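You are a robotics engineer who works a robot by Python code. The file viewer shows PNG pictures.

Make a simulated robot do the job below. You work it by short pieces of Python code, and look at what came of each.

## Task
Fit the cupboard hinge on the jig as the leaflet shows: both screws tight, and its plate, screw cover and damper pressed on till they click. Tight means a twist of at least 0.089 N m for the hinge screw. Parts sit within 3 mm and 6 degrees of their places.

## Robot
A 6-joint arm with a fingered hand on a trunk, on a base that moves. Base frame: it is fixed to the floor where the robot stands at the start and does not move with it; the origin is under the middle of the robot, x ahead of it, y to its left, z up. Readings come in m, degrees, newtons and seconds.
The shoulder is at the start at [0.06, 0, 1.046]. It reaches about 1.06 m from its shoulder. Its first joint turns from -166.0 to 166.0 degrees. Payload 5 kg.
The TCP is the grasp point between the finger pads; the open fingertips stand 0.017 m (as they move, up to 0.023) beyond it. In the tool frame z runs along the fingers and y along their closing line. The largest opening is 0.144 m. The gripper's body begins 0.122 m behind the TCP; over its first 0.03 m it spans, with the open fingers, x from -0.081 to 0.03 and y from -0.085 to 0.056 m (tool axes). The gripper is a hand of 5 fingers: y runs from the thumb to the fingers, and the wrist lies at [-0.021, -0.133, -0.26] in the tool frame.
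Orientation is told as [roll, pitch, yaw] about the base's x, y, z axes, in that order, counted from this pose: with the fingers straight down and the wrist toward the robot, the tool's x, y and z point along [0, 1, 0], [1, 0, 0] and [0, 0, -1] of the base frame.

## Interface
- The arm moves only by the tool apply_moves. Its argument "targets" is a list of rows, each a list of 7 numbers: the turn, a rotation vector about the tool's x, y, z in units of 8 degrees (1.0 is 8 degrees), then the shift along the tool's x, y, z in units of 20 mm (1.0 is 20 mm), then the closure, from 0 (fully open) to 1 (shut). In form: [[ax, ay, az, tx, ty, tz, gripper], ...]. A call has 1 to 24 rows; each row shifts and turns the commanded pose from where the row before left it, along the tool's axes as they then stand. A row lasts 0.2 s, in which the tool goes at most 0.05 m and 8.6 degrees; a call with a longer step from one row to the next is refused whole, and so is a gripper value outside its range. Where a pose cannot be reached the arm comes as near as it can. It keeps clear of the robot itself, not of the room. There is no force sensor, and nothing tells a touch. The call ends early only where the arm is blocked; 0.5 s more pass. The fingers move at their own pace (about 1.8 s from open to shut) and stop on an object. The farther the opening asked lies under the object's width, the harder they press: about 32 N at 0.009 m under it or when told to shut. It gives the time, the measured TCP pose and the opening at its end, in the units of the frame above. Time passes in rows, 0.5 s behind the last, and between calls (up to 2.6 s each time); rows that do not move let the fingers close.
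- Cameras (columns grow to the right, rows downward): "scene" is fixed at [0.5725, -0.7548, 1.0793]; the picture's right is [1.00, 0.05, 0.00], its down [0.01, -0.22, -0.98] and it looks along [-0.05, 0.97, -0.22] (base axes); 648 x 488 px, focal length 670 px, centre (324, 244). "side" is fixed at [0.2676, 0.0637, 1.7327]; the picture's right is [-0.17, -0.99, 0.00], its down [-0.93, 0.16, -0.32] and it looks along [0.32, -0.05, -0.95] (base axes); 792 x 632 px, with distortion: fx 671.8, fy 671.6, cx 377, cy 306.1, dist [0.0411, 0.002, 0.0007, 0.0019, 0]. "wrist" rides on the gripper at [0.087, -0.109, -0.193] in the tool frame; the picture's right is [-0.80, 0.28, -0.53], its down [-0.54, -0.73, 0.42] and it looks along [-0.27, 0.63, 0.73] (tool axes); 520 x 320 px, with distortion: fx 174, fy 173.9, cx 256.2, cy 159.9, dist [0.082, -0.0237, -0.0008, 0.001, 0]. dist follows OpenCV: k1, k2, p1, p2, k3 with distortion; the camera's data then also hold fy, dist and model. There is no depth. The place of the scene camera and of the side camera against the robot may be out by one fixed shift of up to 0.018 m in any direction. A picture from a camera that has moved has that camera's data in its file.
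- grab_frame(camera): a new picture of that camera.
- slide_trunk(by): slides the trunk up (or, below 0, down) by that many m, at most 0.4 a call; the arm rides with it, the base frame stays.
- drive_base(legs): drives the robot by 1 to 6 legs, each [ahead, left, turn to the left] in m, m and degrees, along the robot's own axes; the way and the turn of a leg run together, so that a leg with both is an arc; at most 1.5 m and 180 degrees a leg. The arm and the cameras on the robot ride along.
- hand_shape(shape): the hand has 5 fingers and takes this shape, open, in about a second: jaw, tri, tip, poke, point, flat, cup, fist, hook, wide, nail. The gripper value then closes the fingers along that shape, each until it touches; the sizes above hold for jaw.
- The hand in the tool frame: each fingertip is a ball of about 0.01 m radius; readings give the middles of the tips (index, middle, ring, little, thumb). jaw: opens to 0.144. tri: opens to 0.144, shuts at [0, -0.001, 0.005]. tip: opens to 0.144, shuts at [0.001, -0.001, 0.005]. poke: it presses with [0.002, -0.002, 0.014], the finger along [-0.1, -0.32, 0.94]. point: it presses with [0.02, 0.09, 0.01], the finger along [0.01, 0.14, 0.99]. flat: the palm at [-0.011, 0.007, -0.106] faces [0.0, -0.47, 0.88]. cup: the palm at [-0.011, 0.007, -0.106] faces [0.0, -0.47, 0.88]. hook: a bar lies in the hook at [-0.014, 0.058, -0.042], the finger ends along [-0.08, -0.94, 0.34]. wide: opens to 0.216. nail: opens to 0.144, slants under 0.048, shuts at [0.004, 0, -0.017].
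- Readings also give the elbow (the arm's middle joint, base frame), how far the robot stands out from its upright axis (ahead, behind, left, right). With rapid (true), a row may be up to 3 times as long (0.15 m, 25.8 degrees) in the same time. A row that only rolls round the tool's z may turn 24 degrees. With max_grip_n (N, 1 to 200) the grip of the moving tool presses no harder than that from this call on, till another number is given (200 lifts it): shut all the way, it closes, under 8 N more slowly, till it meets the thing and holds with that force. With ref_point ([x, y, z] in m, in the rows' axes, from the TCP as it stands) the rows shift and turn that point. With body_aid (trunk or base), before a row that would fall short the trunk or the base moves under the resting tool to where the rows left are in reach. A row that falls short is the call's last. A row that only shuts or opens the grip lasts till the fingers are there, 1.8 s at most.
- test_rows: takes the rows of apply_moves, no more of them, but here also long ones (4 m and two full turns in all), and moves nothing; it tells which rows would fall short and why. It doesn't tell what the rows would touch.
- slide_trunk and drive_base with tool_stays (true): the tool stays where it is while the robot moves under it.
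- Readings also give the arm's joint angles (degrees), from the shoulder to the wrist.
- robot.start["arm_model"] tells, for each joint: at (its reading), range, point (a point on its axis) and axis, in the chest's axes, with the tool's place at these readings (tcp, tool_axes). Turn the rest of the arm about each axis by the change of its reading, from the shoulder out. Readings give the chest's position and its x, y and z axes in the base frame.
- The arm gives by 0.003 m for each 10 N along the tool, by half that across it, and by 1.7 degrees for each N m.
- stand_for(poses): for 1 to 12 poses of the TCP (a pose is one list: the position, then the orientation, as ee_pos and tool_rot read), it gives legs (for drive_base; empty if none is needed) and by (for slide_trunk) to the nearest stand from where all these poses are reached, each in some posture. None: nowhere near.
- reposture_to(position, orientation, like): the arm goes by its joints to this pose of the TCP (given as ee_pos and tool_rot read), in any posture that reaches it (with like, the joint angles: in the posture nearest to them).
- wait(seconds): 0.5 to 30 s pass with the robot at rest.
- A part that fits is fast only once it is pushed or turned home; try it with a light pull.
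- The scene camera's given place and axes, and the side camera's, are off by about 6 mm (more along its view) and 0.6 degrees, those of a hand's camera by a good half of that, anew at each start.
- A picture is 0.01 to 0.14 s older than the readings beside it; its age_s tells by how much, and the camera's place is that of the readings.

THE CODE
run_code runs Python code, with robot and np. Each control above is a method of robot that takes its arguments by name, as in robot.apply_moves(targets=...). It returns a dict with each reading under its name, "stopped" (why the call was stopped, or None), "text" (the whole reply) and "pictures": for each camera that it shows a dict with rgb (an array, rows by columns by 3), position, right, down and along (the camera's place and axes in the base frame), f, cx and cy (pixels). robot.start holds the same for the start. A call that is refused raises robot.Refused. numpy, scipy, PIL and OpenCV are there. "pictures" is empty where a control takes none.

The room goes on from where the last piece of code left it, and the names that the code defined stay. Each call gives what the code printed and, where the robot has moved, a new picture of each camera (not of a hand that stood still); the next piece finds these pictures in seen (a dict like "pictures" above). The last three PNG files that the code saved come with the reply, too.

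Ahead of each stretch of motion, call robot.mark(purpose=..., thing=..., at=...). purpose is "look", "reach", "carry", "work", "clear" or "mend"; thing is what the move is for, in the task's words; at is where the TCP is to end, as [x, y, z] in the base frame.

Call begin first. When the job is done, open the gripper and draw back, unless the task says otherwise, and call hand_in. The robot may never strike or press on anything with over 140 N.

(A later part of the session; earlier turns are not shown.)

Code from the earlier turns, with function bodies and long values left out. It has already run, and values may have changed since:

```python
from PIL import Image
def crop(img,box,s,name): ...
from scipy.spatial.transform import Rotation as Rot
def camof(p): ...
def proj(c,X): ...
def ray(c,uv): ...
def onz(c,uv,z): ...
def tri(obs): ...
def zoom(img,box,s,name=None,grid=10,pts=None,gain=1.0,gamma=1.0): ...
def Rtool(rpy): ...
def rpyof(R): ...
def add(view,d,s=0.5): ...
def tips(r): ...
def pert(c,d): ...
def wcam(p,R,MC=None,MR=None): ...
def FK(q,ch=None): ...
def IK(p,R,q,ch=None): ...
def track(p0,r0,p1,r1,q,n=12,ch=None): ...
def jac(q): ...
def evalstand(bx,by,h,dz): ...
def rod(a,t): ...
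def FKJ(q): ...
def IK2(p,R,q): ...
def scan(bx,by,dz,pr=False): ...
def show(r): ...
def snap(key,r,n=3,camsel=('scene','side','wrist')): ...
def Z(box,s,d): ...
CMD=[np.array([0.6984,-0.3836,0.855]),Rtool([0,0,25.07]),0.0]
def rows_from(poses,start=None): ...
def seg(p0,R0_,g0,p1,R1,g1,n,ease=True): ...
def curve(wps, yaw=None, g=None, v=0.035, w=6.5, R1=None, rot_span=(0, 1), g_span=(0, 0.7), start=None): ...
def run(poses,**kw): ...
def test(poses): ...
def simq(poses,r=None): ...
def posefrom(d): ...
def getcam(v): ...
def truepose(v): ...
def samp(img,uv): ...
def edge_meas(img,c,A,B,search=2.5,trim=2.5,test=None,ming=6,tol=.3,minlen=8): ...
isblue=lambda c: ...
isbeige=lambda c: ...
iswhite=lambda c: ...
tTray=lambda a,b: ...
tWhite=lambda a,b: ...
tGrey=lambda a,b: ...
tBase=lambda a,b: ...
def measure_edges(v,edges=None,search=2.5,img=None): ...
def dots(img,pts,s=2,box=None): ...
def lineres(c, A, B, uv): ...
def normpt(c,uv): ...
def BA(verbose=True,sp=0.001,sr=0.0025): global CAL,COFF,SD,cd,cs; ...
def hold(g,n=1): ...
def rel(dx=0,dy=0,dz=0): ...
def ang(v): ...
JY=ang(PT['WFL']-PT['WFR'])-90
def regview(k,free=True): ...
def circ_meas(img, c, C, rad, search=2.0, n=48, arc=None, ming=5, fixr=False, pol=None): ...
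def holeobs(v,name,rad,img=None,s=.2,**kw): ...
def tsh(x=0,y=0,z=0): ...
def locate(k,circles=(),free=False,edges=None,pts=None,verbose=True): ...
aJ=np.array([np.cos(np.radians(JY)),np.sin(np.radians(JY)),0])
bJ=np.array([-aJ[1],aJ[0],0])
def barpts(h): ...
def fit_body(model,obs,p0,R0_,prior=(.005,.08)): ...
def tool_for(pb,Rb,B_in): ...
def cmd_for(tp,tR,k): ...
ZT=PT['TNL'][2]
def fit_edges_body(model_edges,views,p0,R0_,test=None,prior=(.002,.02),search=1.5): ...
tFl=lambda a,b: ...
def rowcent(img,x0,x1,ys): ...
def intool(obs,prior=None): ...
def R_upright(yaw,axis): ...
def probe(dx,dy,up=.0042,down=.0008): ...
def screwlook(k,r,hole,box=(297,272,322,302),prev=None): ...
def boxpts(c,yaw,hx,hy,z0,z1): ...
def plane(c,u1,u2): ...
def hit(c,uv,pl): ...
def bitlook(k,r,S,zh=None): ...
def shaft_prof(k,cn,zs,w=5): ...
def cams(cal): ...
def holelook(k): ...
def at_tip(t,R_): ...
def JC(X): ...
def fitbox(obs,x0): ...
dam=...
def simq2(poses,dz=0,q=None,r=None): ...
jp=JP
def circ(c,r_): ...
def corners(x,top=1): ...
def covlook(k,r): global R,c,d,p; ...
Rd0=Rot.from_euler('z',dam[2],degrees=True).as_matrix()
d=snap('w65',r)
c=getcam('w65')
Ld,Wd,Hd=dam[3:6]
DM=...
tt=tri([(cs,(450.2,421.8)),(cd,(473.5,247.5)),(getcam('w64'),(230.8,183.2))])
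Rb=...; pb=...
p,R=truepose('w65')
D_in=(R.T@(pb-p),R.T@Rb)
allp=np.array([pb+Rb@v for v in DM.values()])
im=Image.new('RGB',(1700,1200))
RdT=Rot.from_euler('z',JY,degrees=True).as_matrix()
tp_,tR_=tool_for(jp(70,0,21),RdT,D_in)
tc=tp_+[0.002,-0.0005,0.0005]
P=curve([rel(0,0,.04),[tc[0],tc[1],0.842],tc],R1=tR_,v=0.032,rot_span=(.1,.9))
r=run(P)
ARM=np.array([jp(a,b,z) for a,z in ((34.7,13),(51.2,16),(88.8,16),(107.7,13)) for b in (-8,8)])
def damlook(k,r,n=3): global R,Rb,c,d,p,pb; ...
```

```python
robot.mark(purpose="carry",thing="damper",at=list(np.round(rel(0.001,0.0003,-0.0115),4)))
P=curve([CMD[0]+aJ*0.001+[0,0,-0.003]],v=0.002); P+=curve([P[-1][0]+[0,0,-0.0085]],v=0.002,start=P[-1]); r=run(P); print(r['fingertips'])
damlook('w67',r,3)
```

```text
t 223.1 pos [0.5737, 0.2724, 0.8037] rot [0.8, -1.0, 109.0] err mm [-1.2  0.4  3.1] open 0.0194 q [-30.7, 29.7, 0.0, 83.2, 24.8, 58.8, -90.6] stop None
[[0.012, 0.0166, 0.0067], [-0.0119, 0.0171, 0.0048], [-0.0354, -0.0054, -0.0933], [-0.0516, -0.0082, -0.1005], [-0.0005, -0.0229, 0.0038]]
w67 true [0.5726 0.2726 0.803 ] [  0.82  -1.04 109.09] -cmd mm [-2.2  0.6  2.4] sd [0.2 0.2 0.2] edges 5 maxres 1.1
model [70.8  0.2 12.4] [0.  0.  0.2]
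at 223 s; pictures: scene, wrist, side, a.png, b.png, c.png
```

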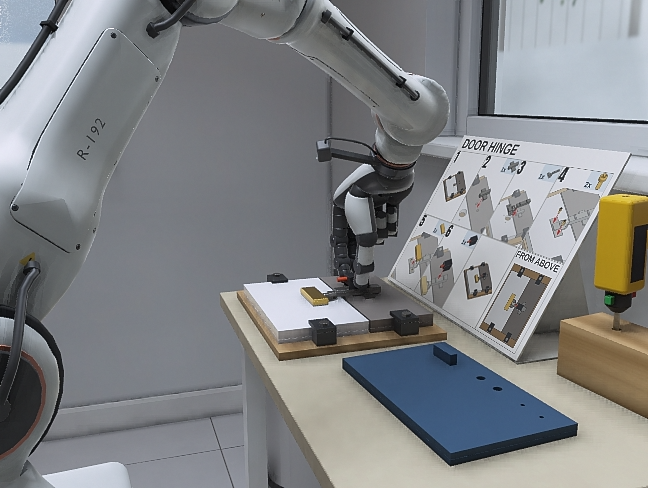

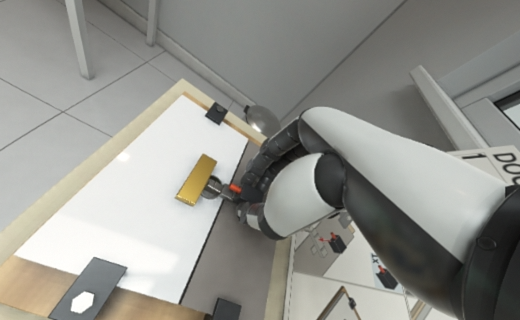

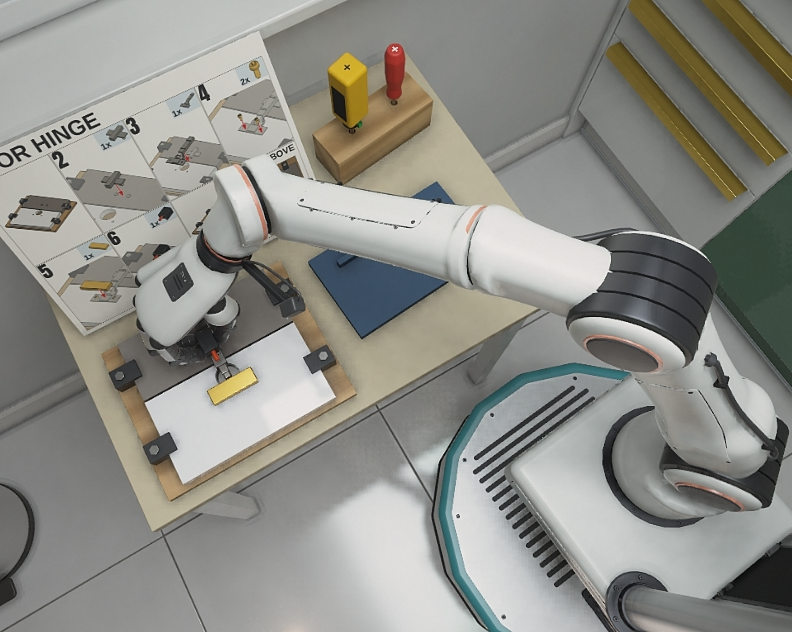

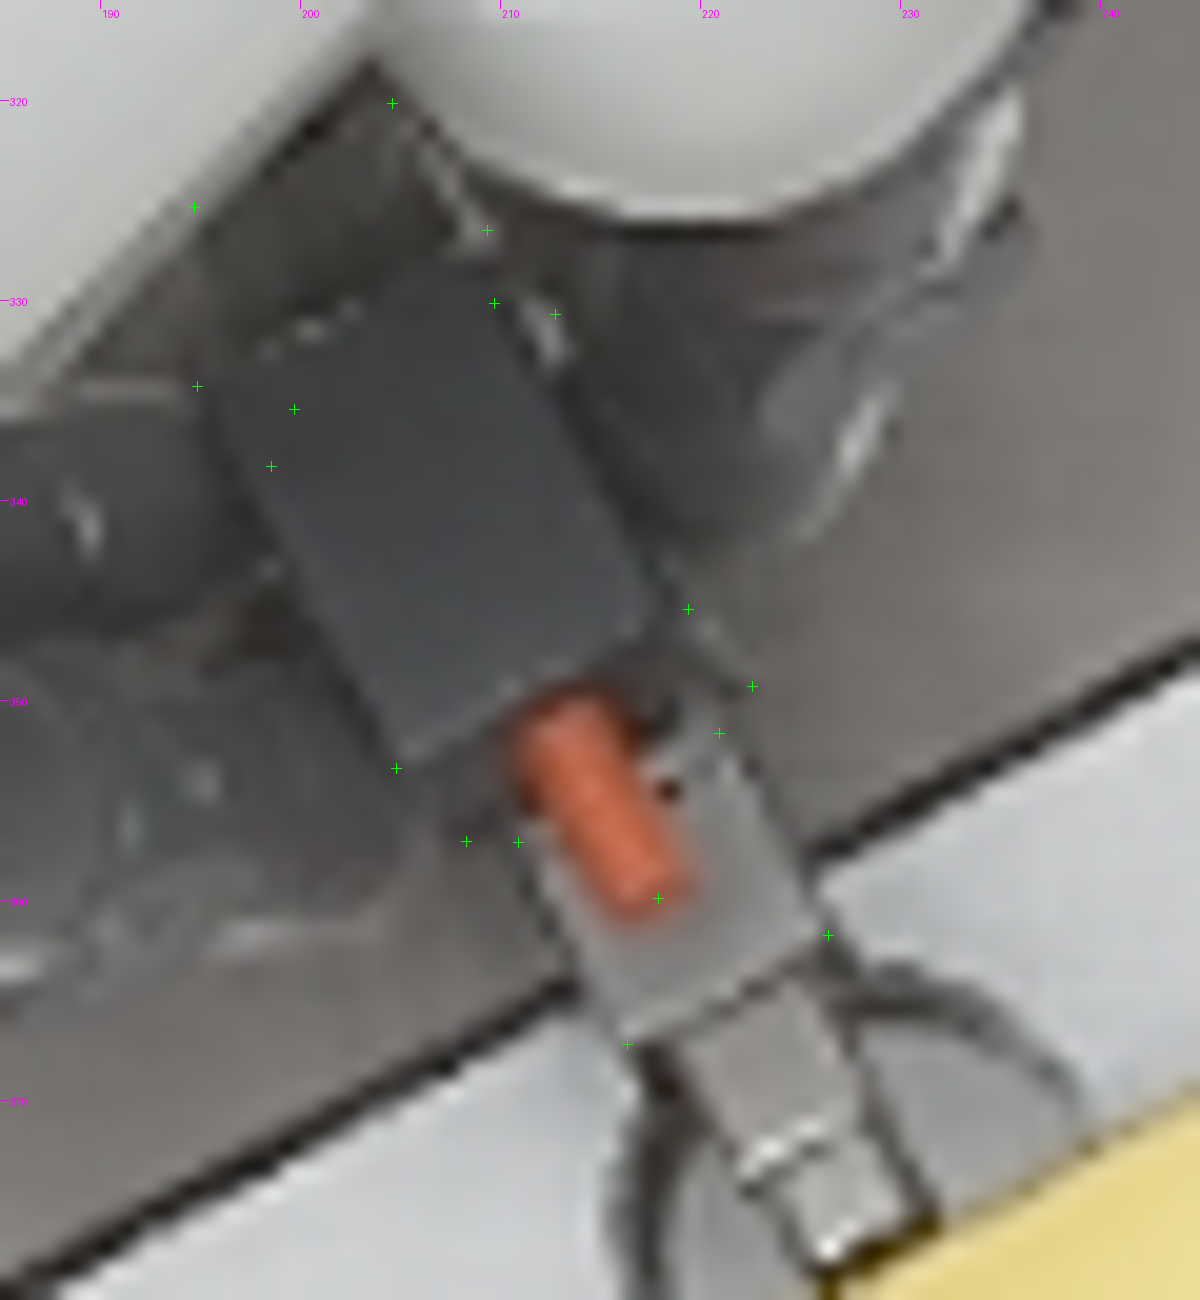

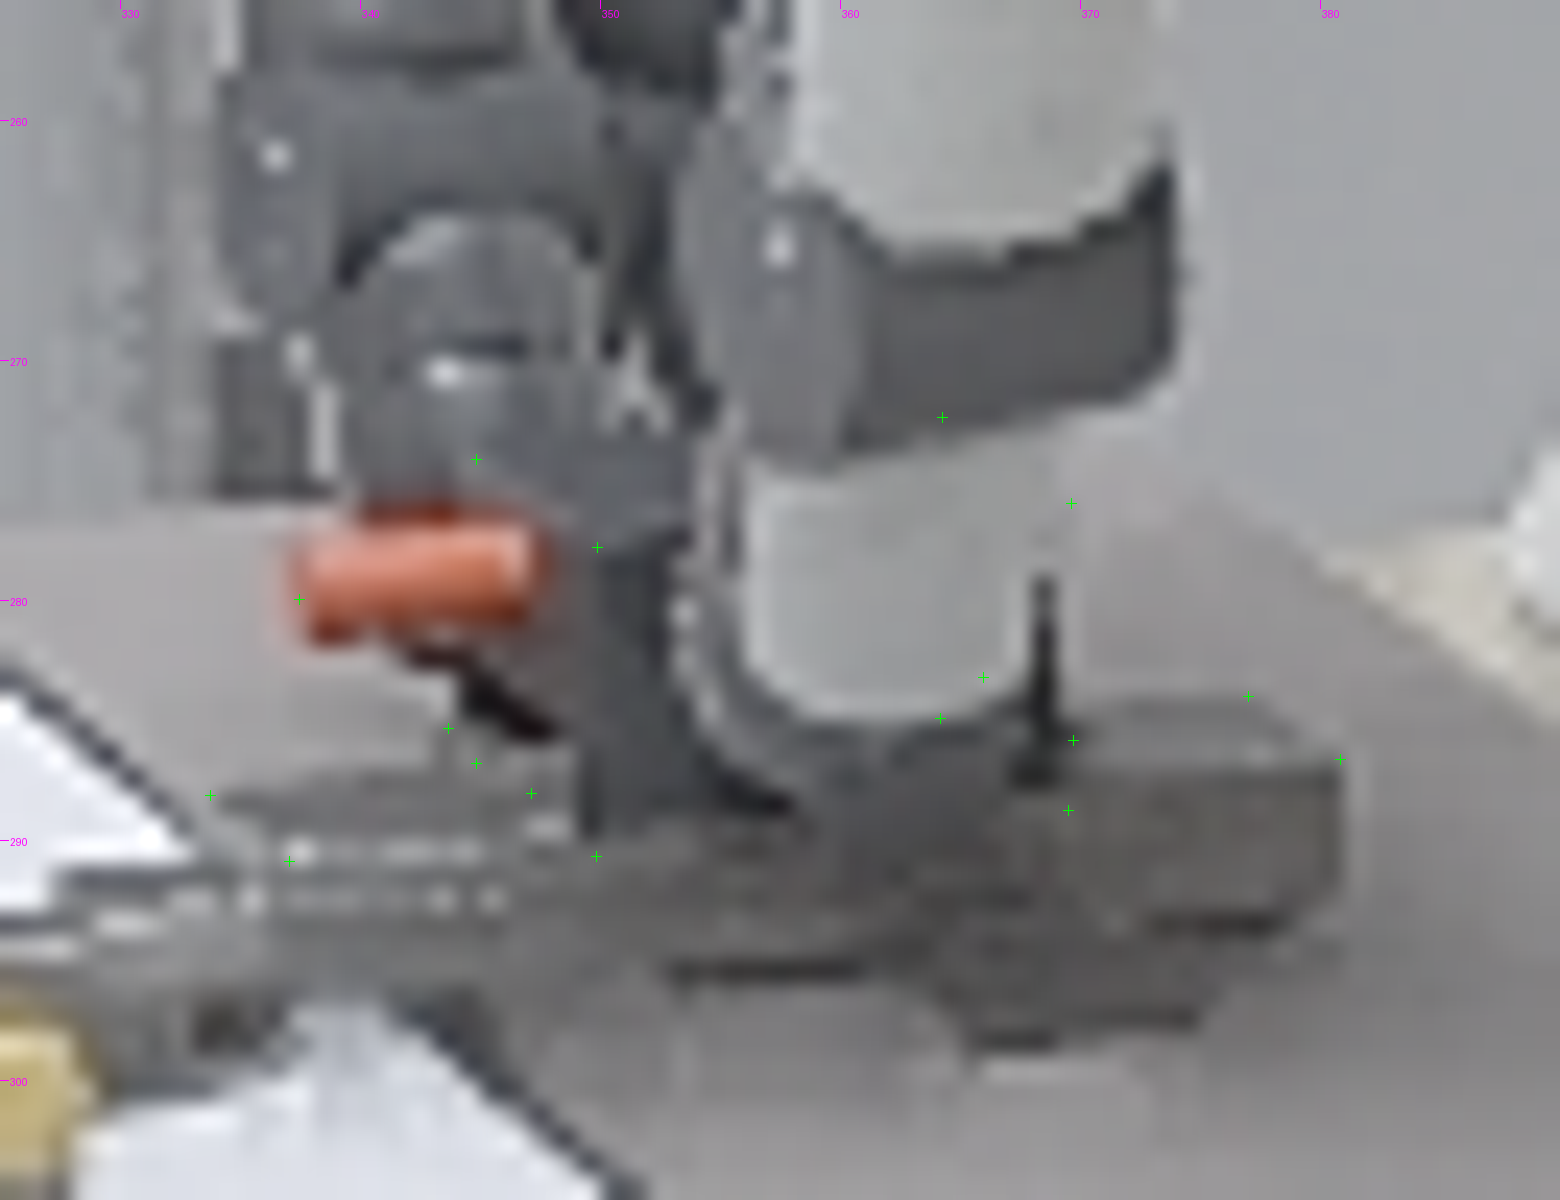

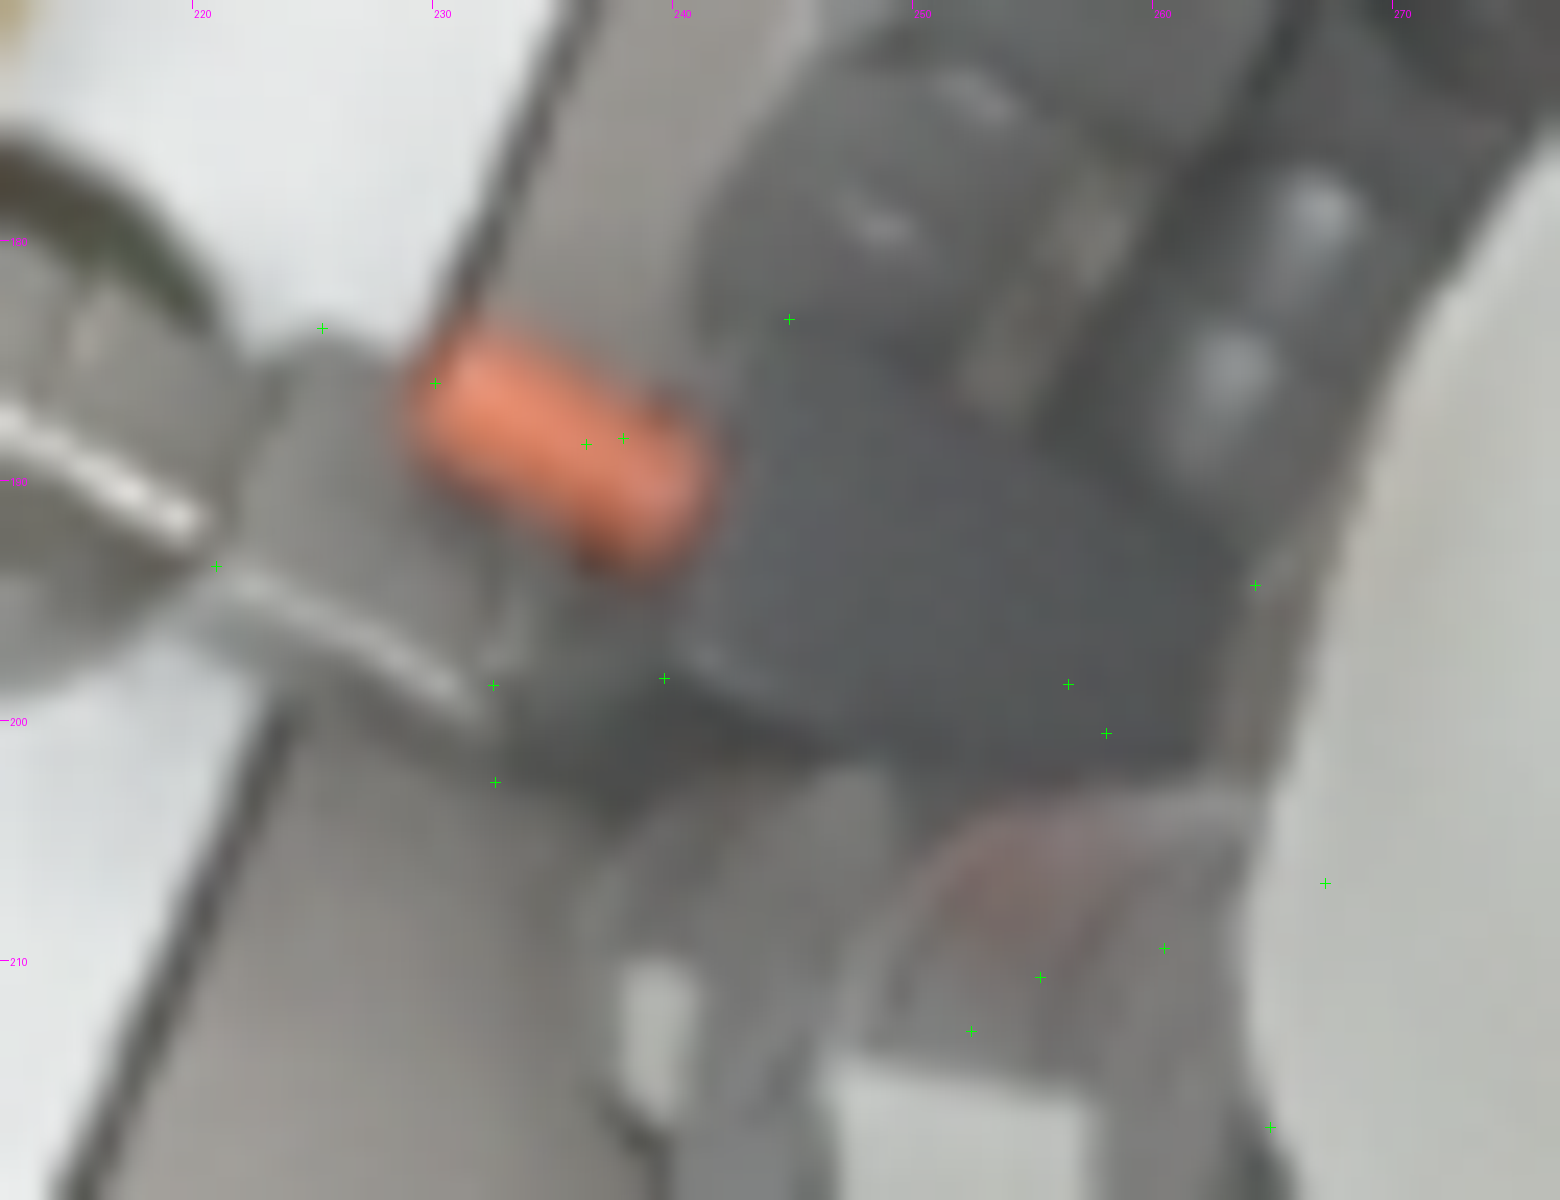

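```python
robot.mark(purpose="work",thing="damper (seat it on the arm)",at=list(np.round(CMD[0]-bJ*0.001,4)))
p0=CMD[0].copy()
P=[(p0+bJ*b*1e-3+[0,0,z*1e-3],CMD[1],1.0) for b,z in ((0,2),(-0.1,4),(-0.5,4.2),(-0.9,4.2),(-1.2,3.8),(-1.2,2.6),(-1.1,1.3),(-1.0,0))]
r=run(P); print(r['fingertips'])
damlook('w68',r,3)
```

```text
t 225.2 pos [0.5722, 0.2715, 0.8] rot [0.9, -0.9, 109.0] err mm [-3.   0.4 -0.6] open 0.0193 q [-30.7, 29.7, 0.0, 83.6, 25.1, 58.5, -90.8] stop None
[[0.012, 0.0166, 0.0067], [-0.0119, 0.018, 0.0059], [-0.0354, -0.0054, -0.0933], [-0.0516, -0.0082, -0.1005], [-0.0005, -0.0229, 0.0038]]
w68 true [0.5726 0.2715 0.7991] [  0.92  -0.97 109.06] -cmd mm [-2.6  0.4 -1.5] sd [0.2 0.2 0.2] edges 5 maxres 0.9
model [70.4 -0.8  8.5] [-0.   0.1  0.2]
at 225 s; pictures: scene, wrist, side, a.png, b.png, c.png
```

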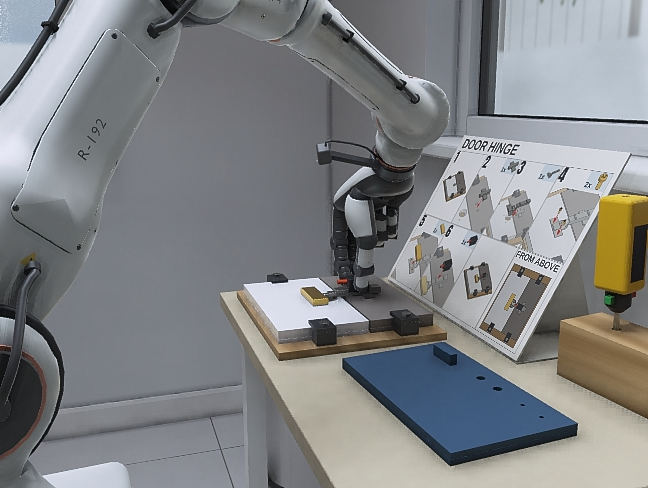

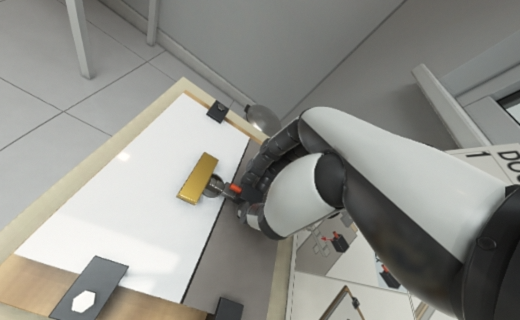

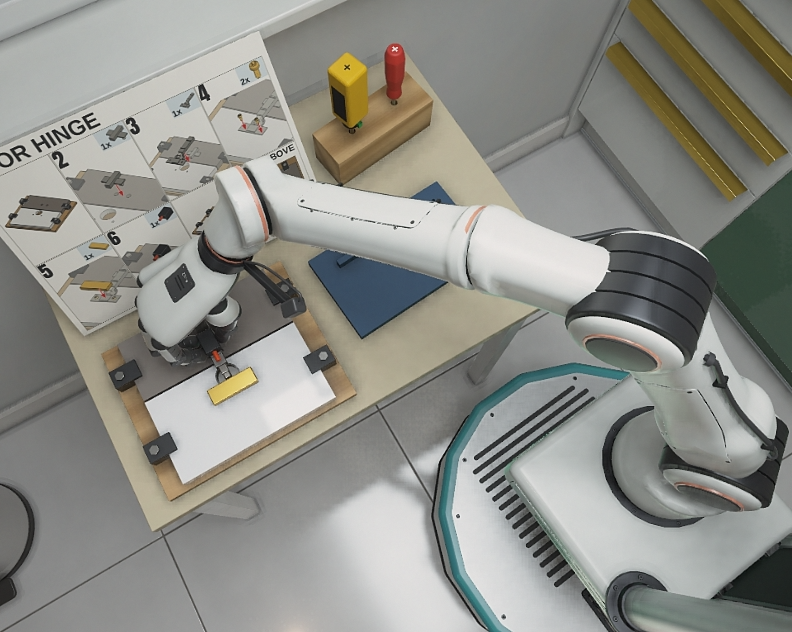

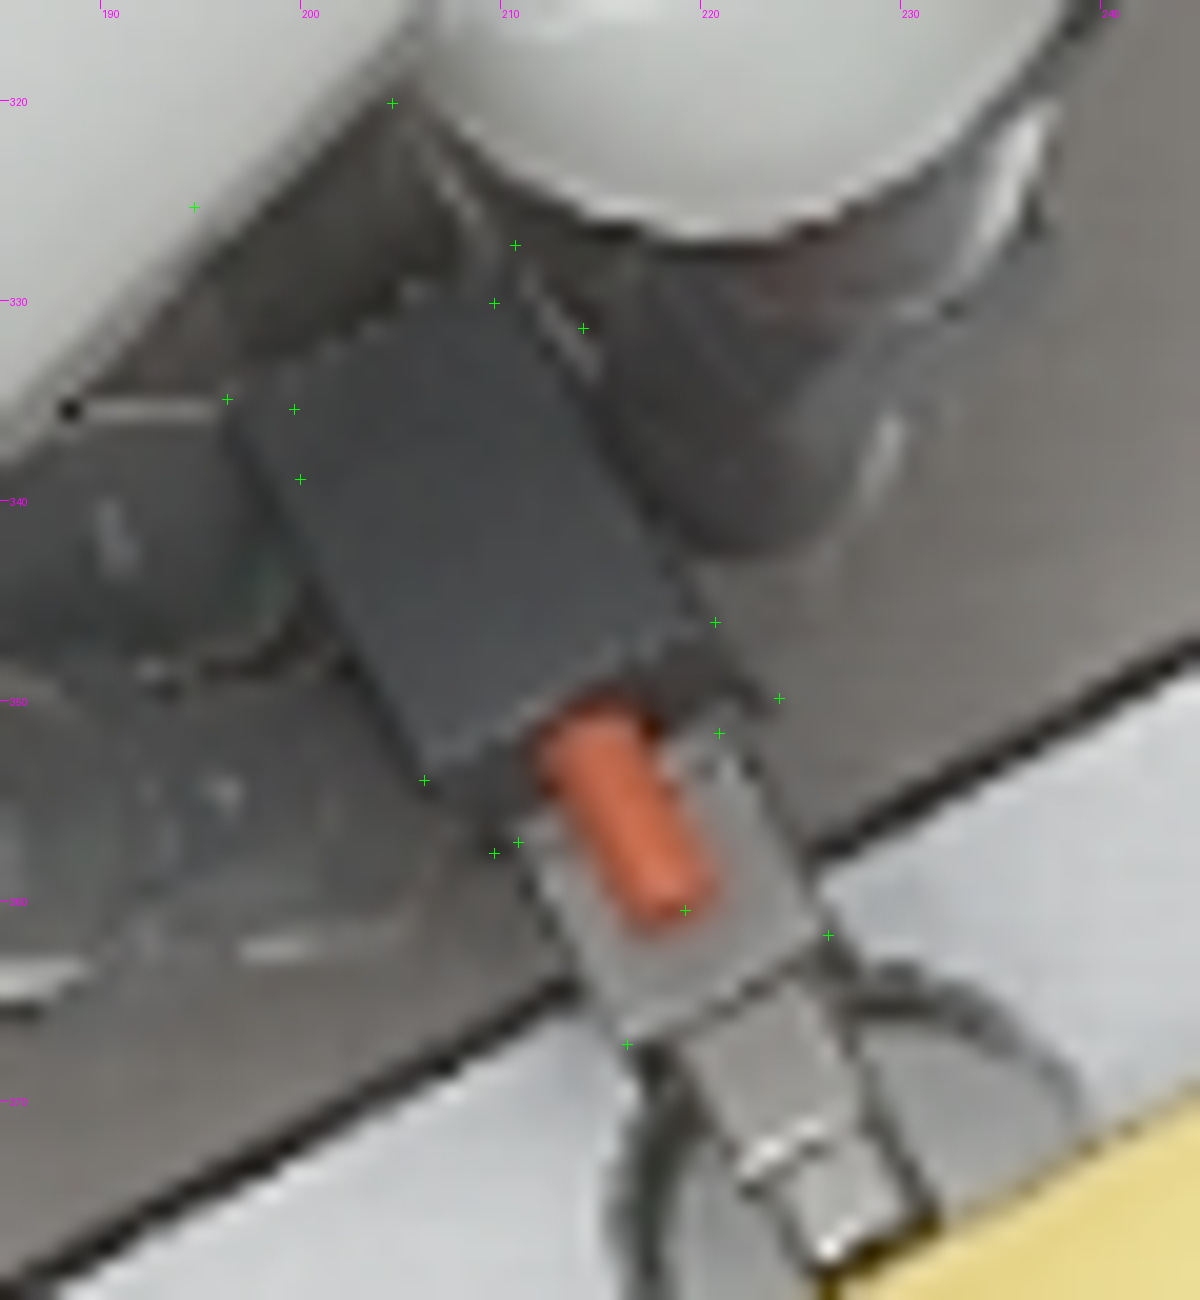

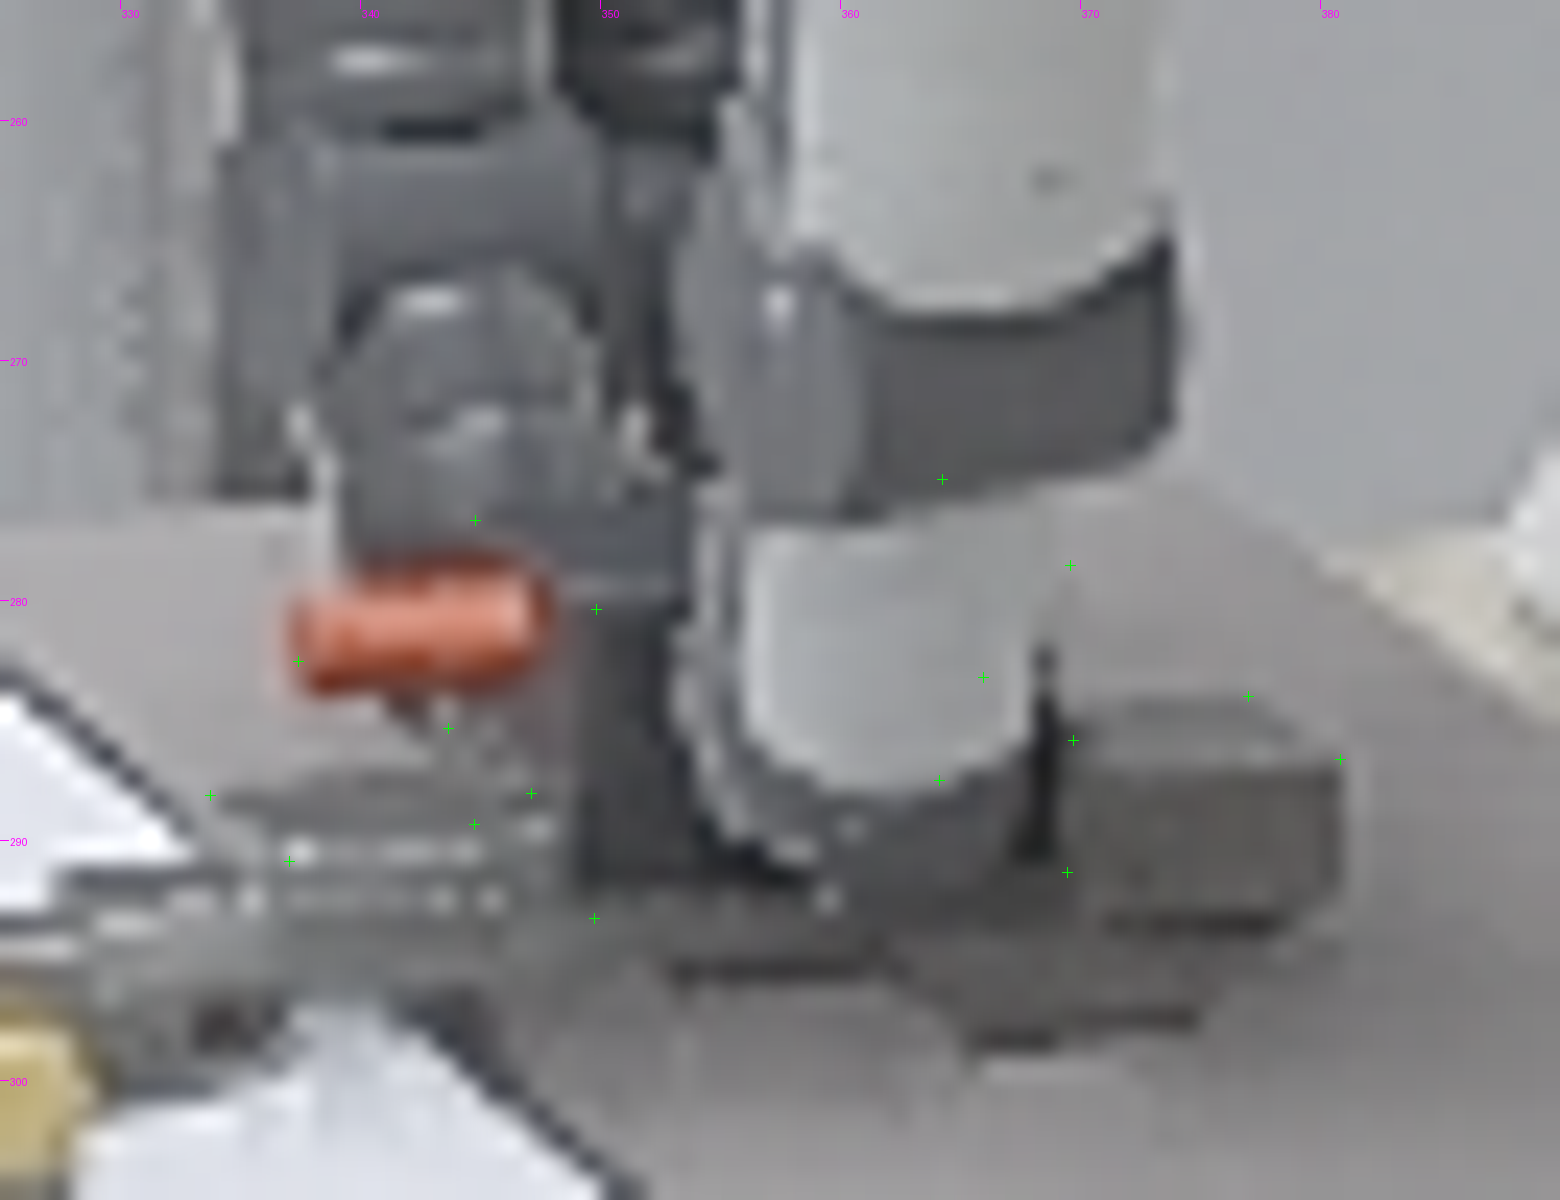

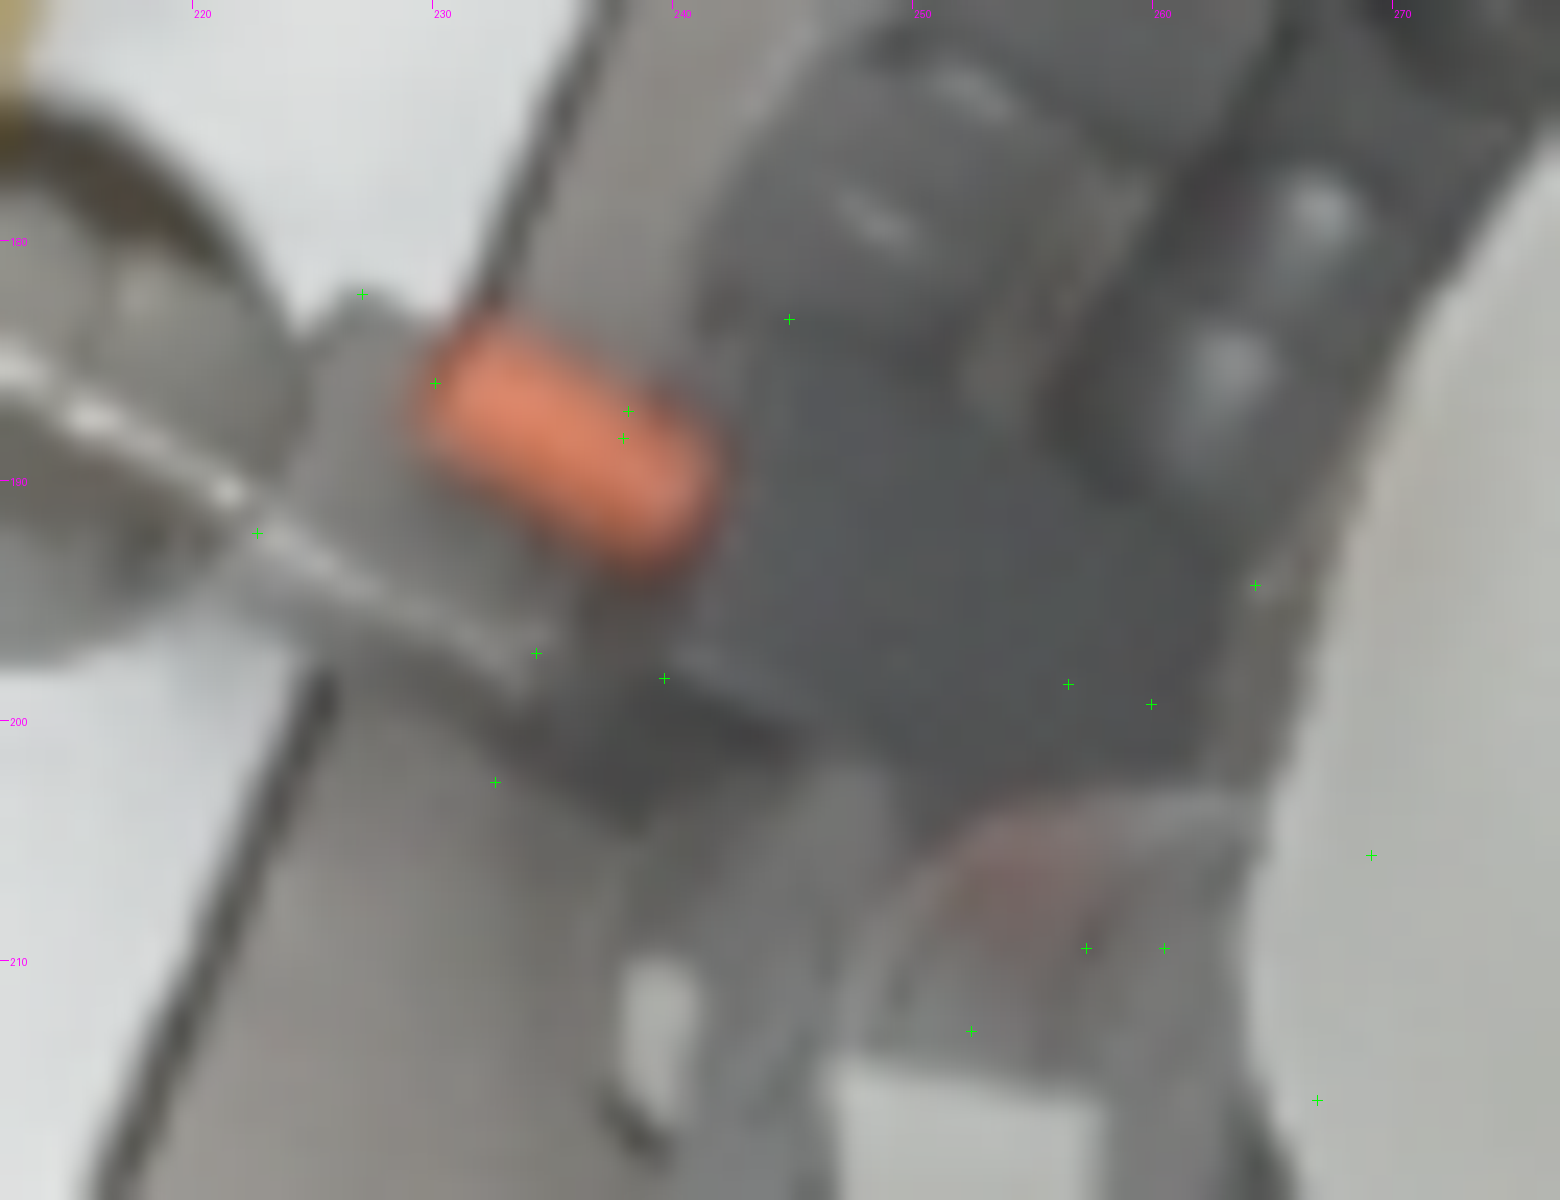

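```python
ZD0=CMD[0].copy()
robot.mark(purpose="work",thing="damper (press till it clicks)",at=list(np.round(rel(0,0,-.0125),4)))
P=curve([CMD[0]+bJ*0.0002+[0,0,-0.0125]],v=0.002); P+=[P[-1]]*2; r=run(P,max_grip_n=28); print(r['fingertips'])
damlook('w69',r,3)
```

```text
t 227.1 pos [0.5726, 0.2714, 0.7958] rot [0.7, -1.1, 109.0] err mm [-2.5  0.1  7.7] open 0.0177 q [-30.8, 30.0, 0.0, 83.7, 25.6, 57.8, -91.0] stop None
[[0.0117, 0.0154, 0.0059], [-0.012, 0.0169, 0.0048], [-0.0357, -0.0058, -0.0933], [-0.053, -0.0073, -0.1002], [-0.0002, -0.022, 0.0044]]
w69 true [0.5727 0.2725 0.7965] [  0.72  -1.16 108.99] -cmd mm [-2.5  1.2  8.4] sd [0.2 0.1 0.2] edges 5 maxres 1.1
model [70.8  0.1  5.9] [ 0.1 -0.1  0.1]
at 227 s; pictures: scene, wrist, side, a.png, b.png, c.png
```

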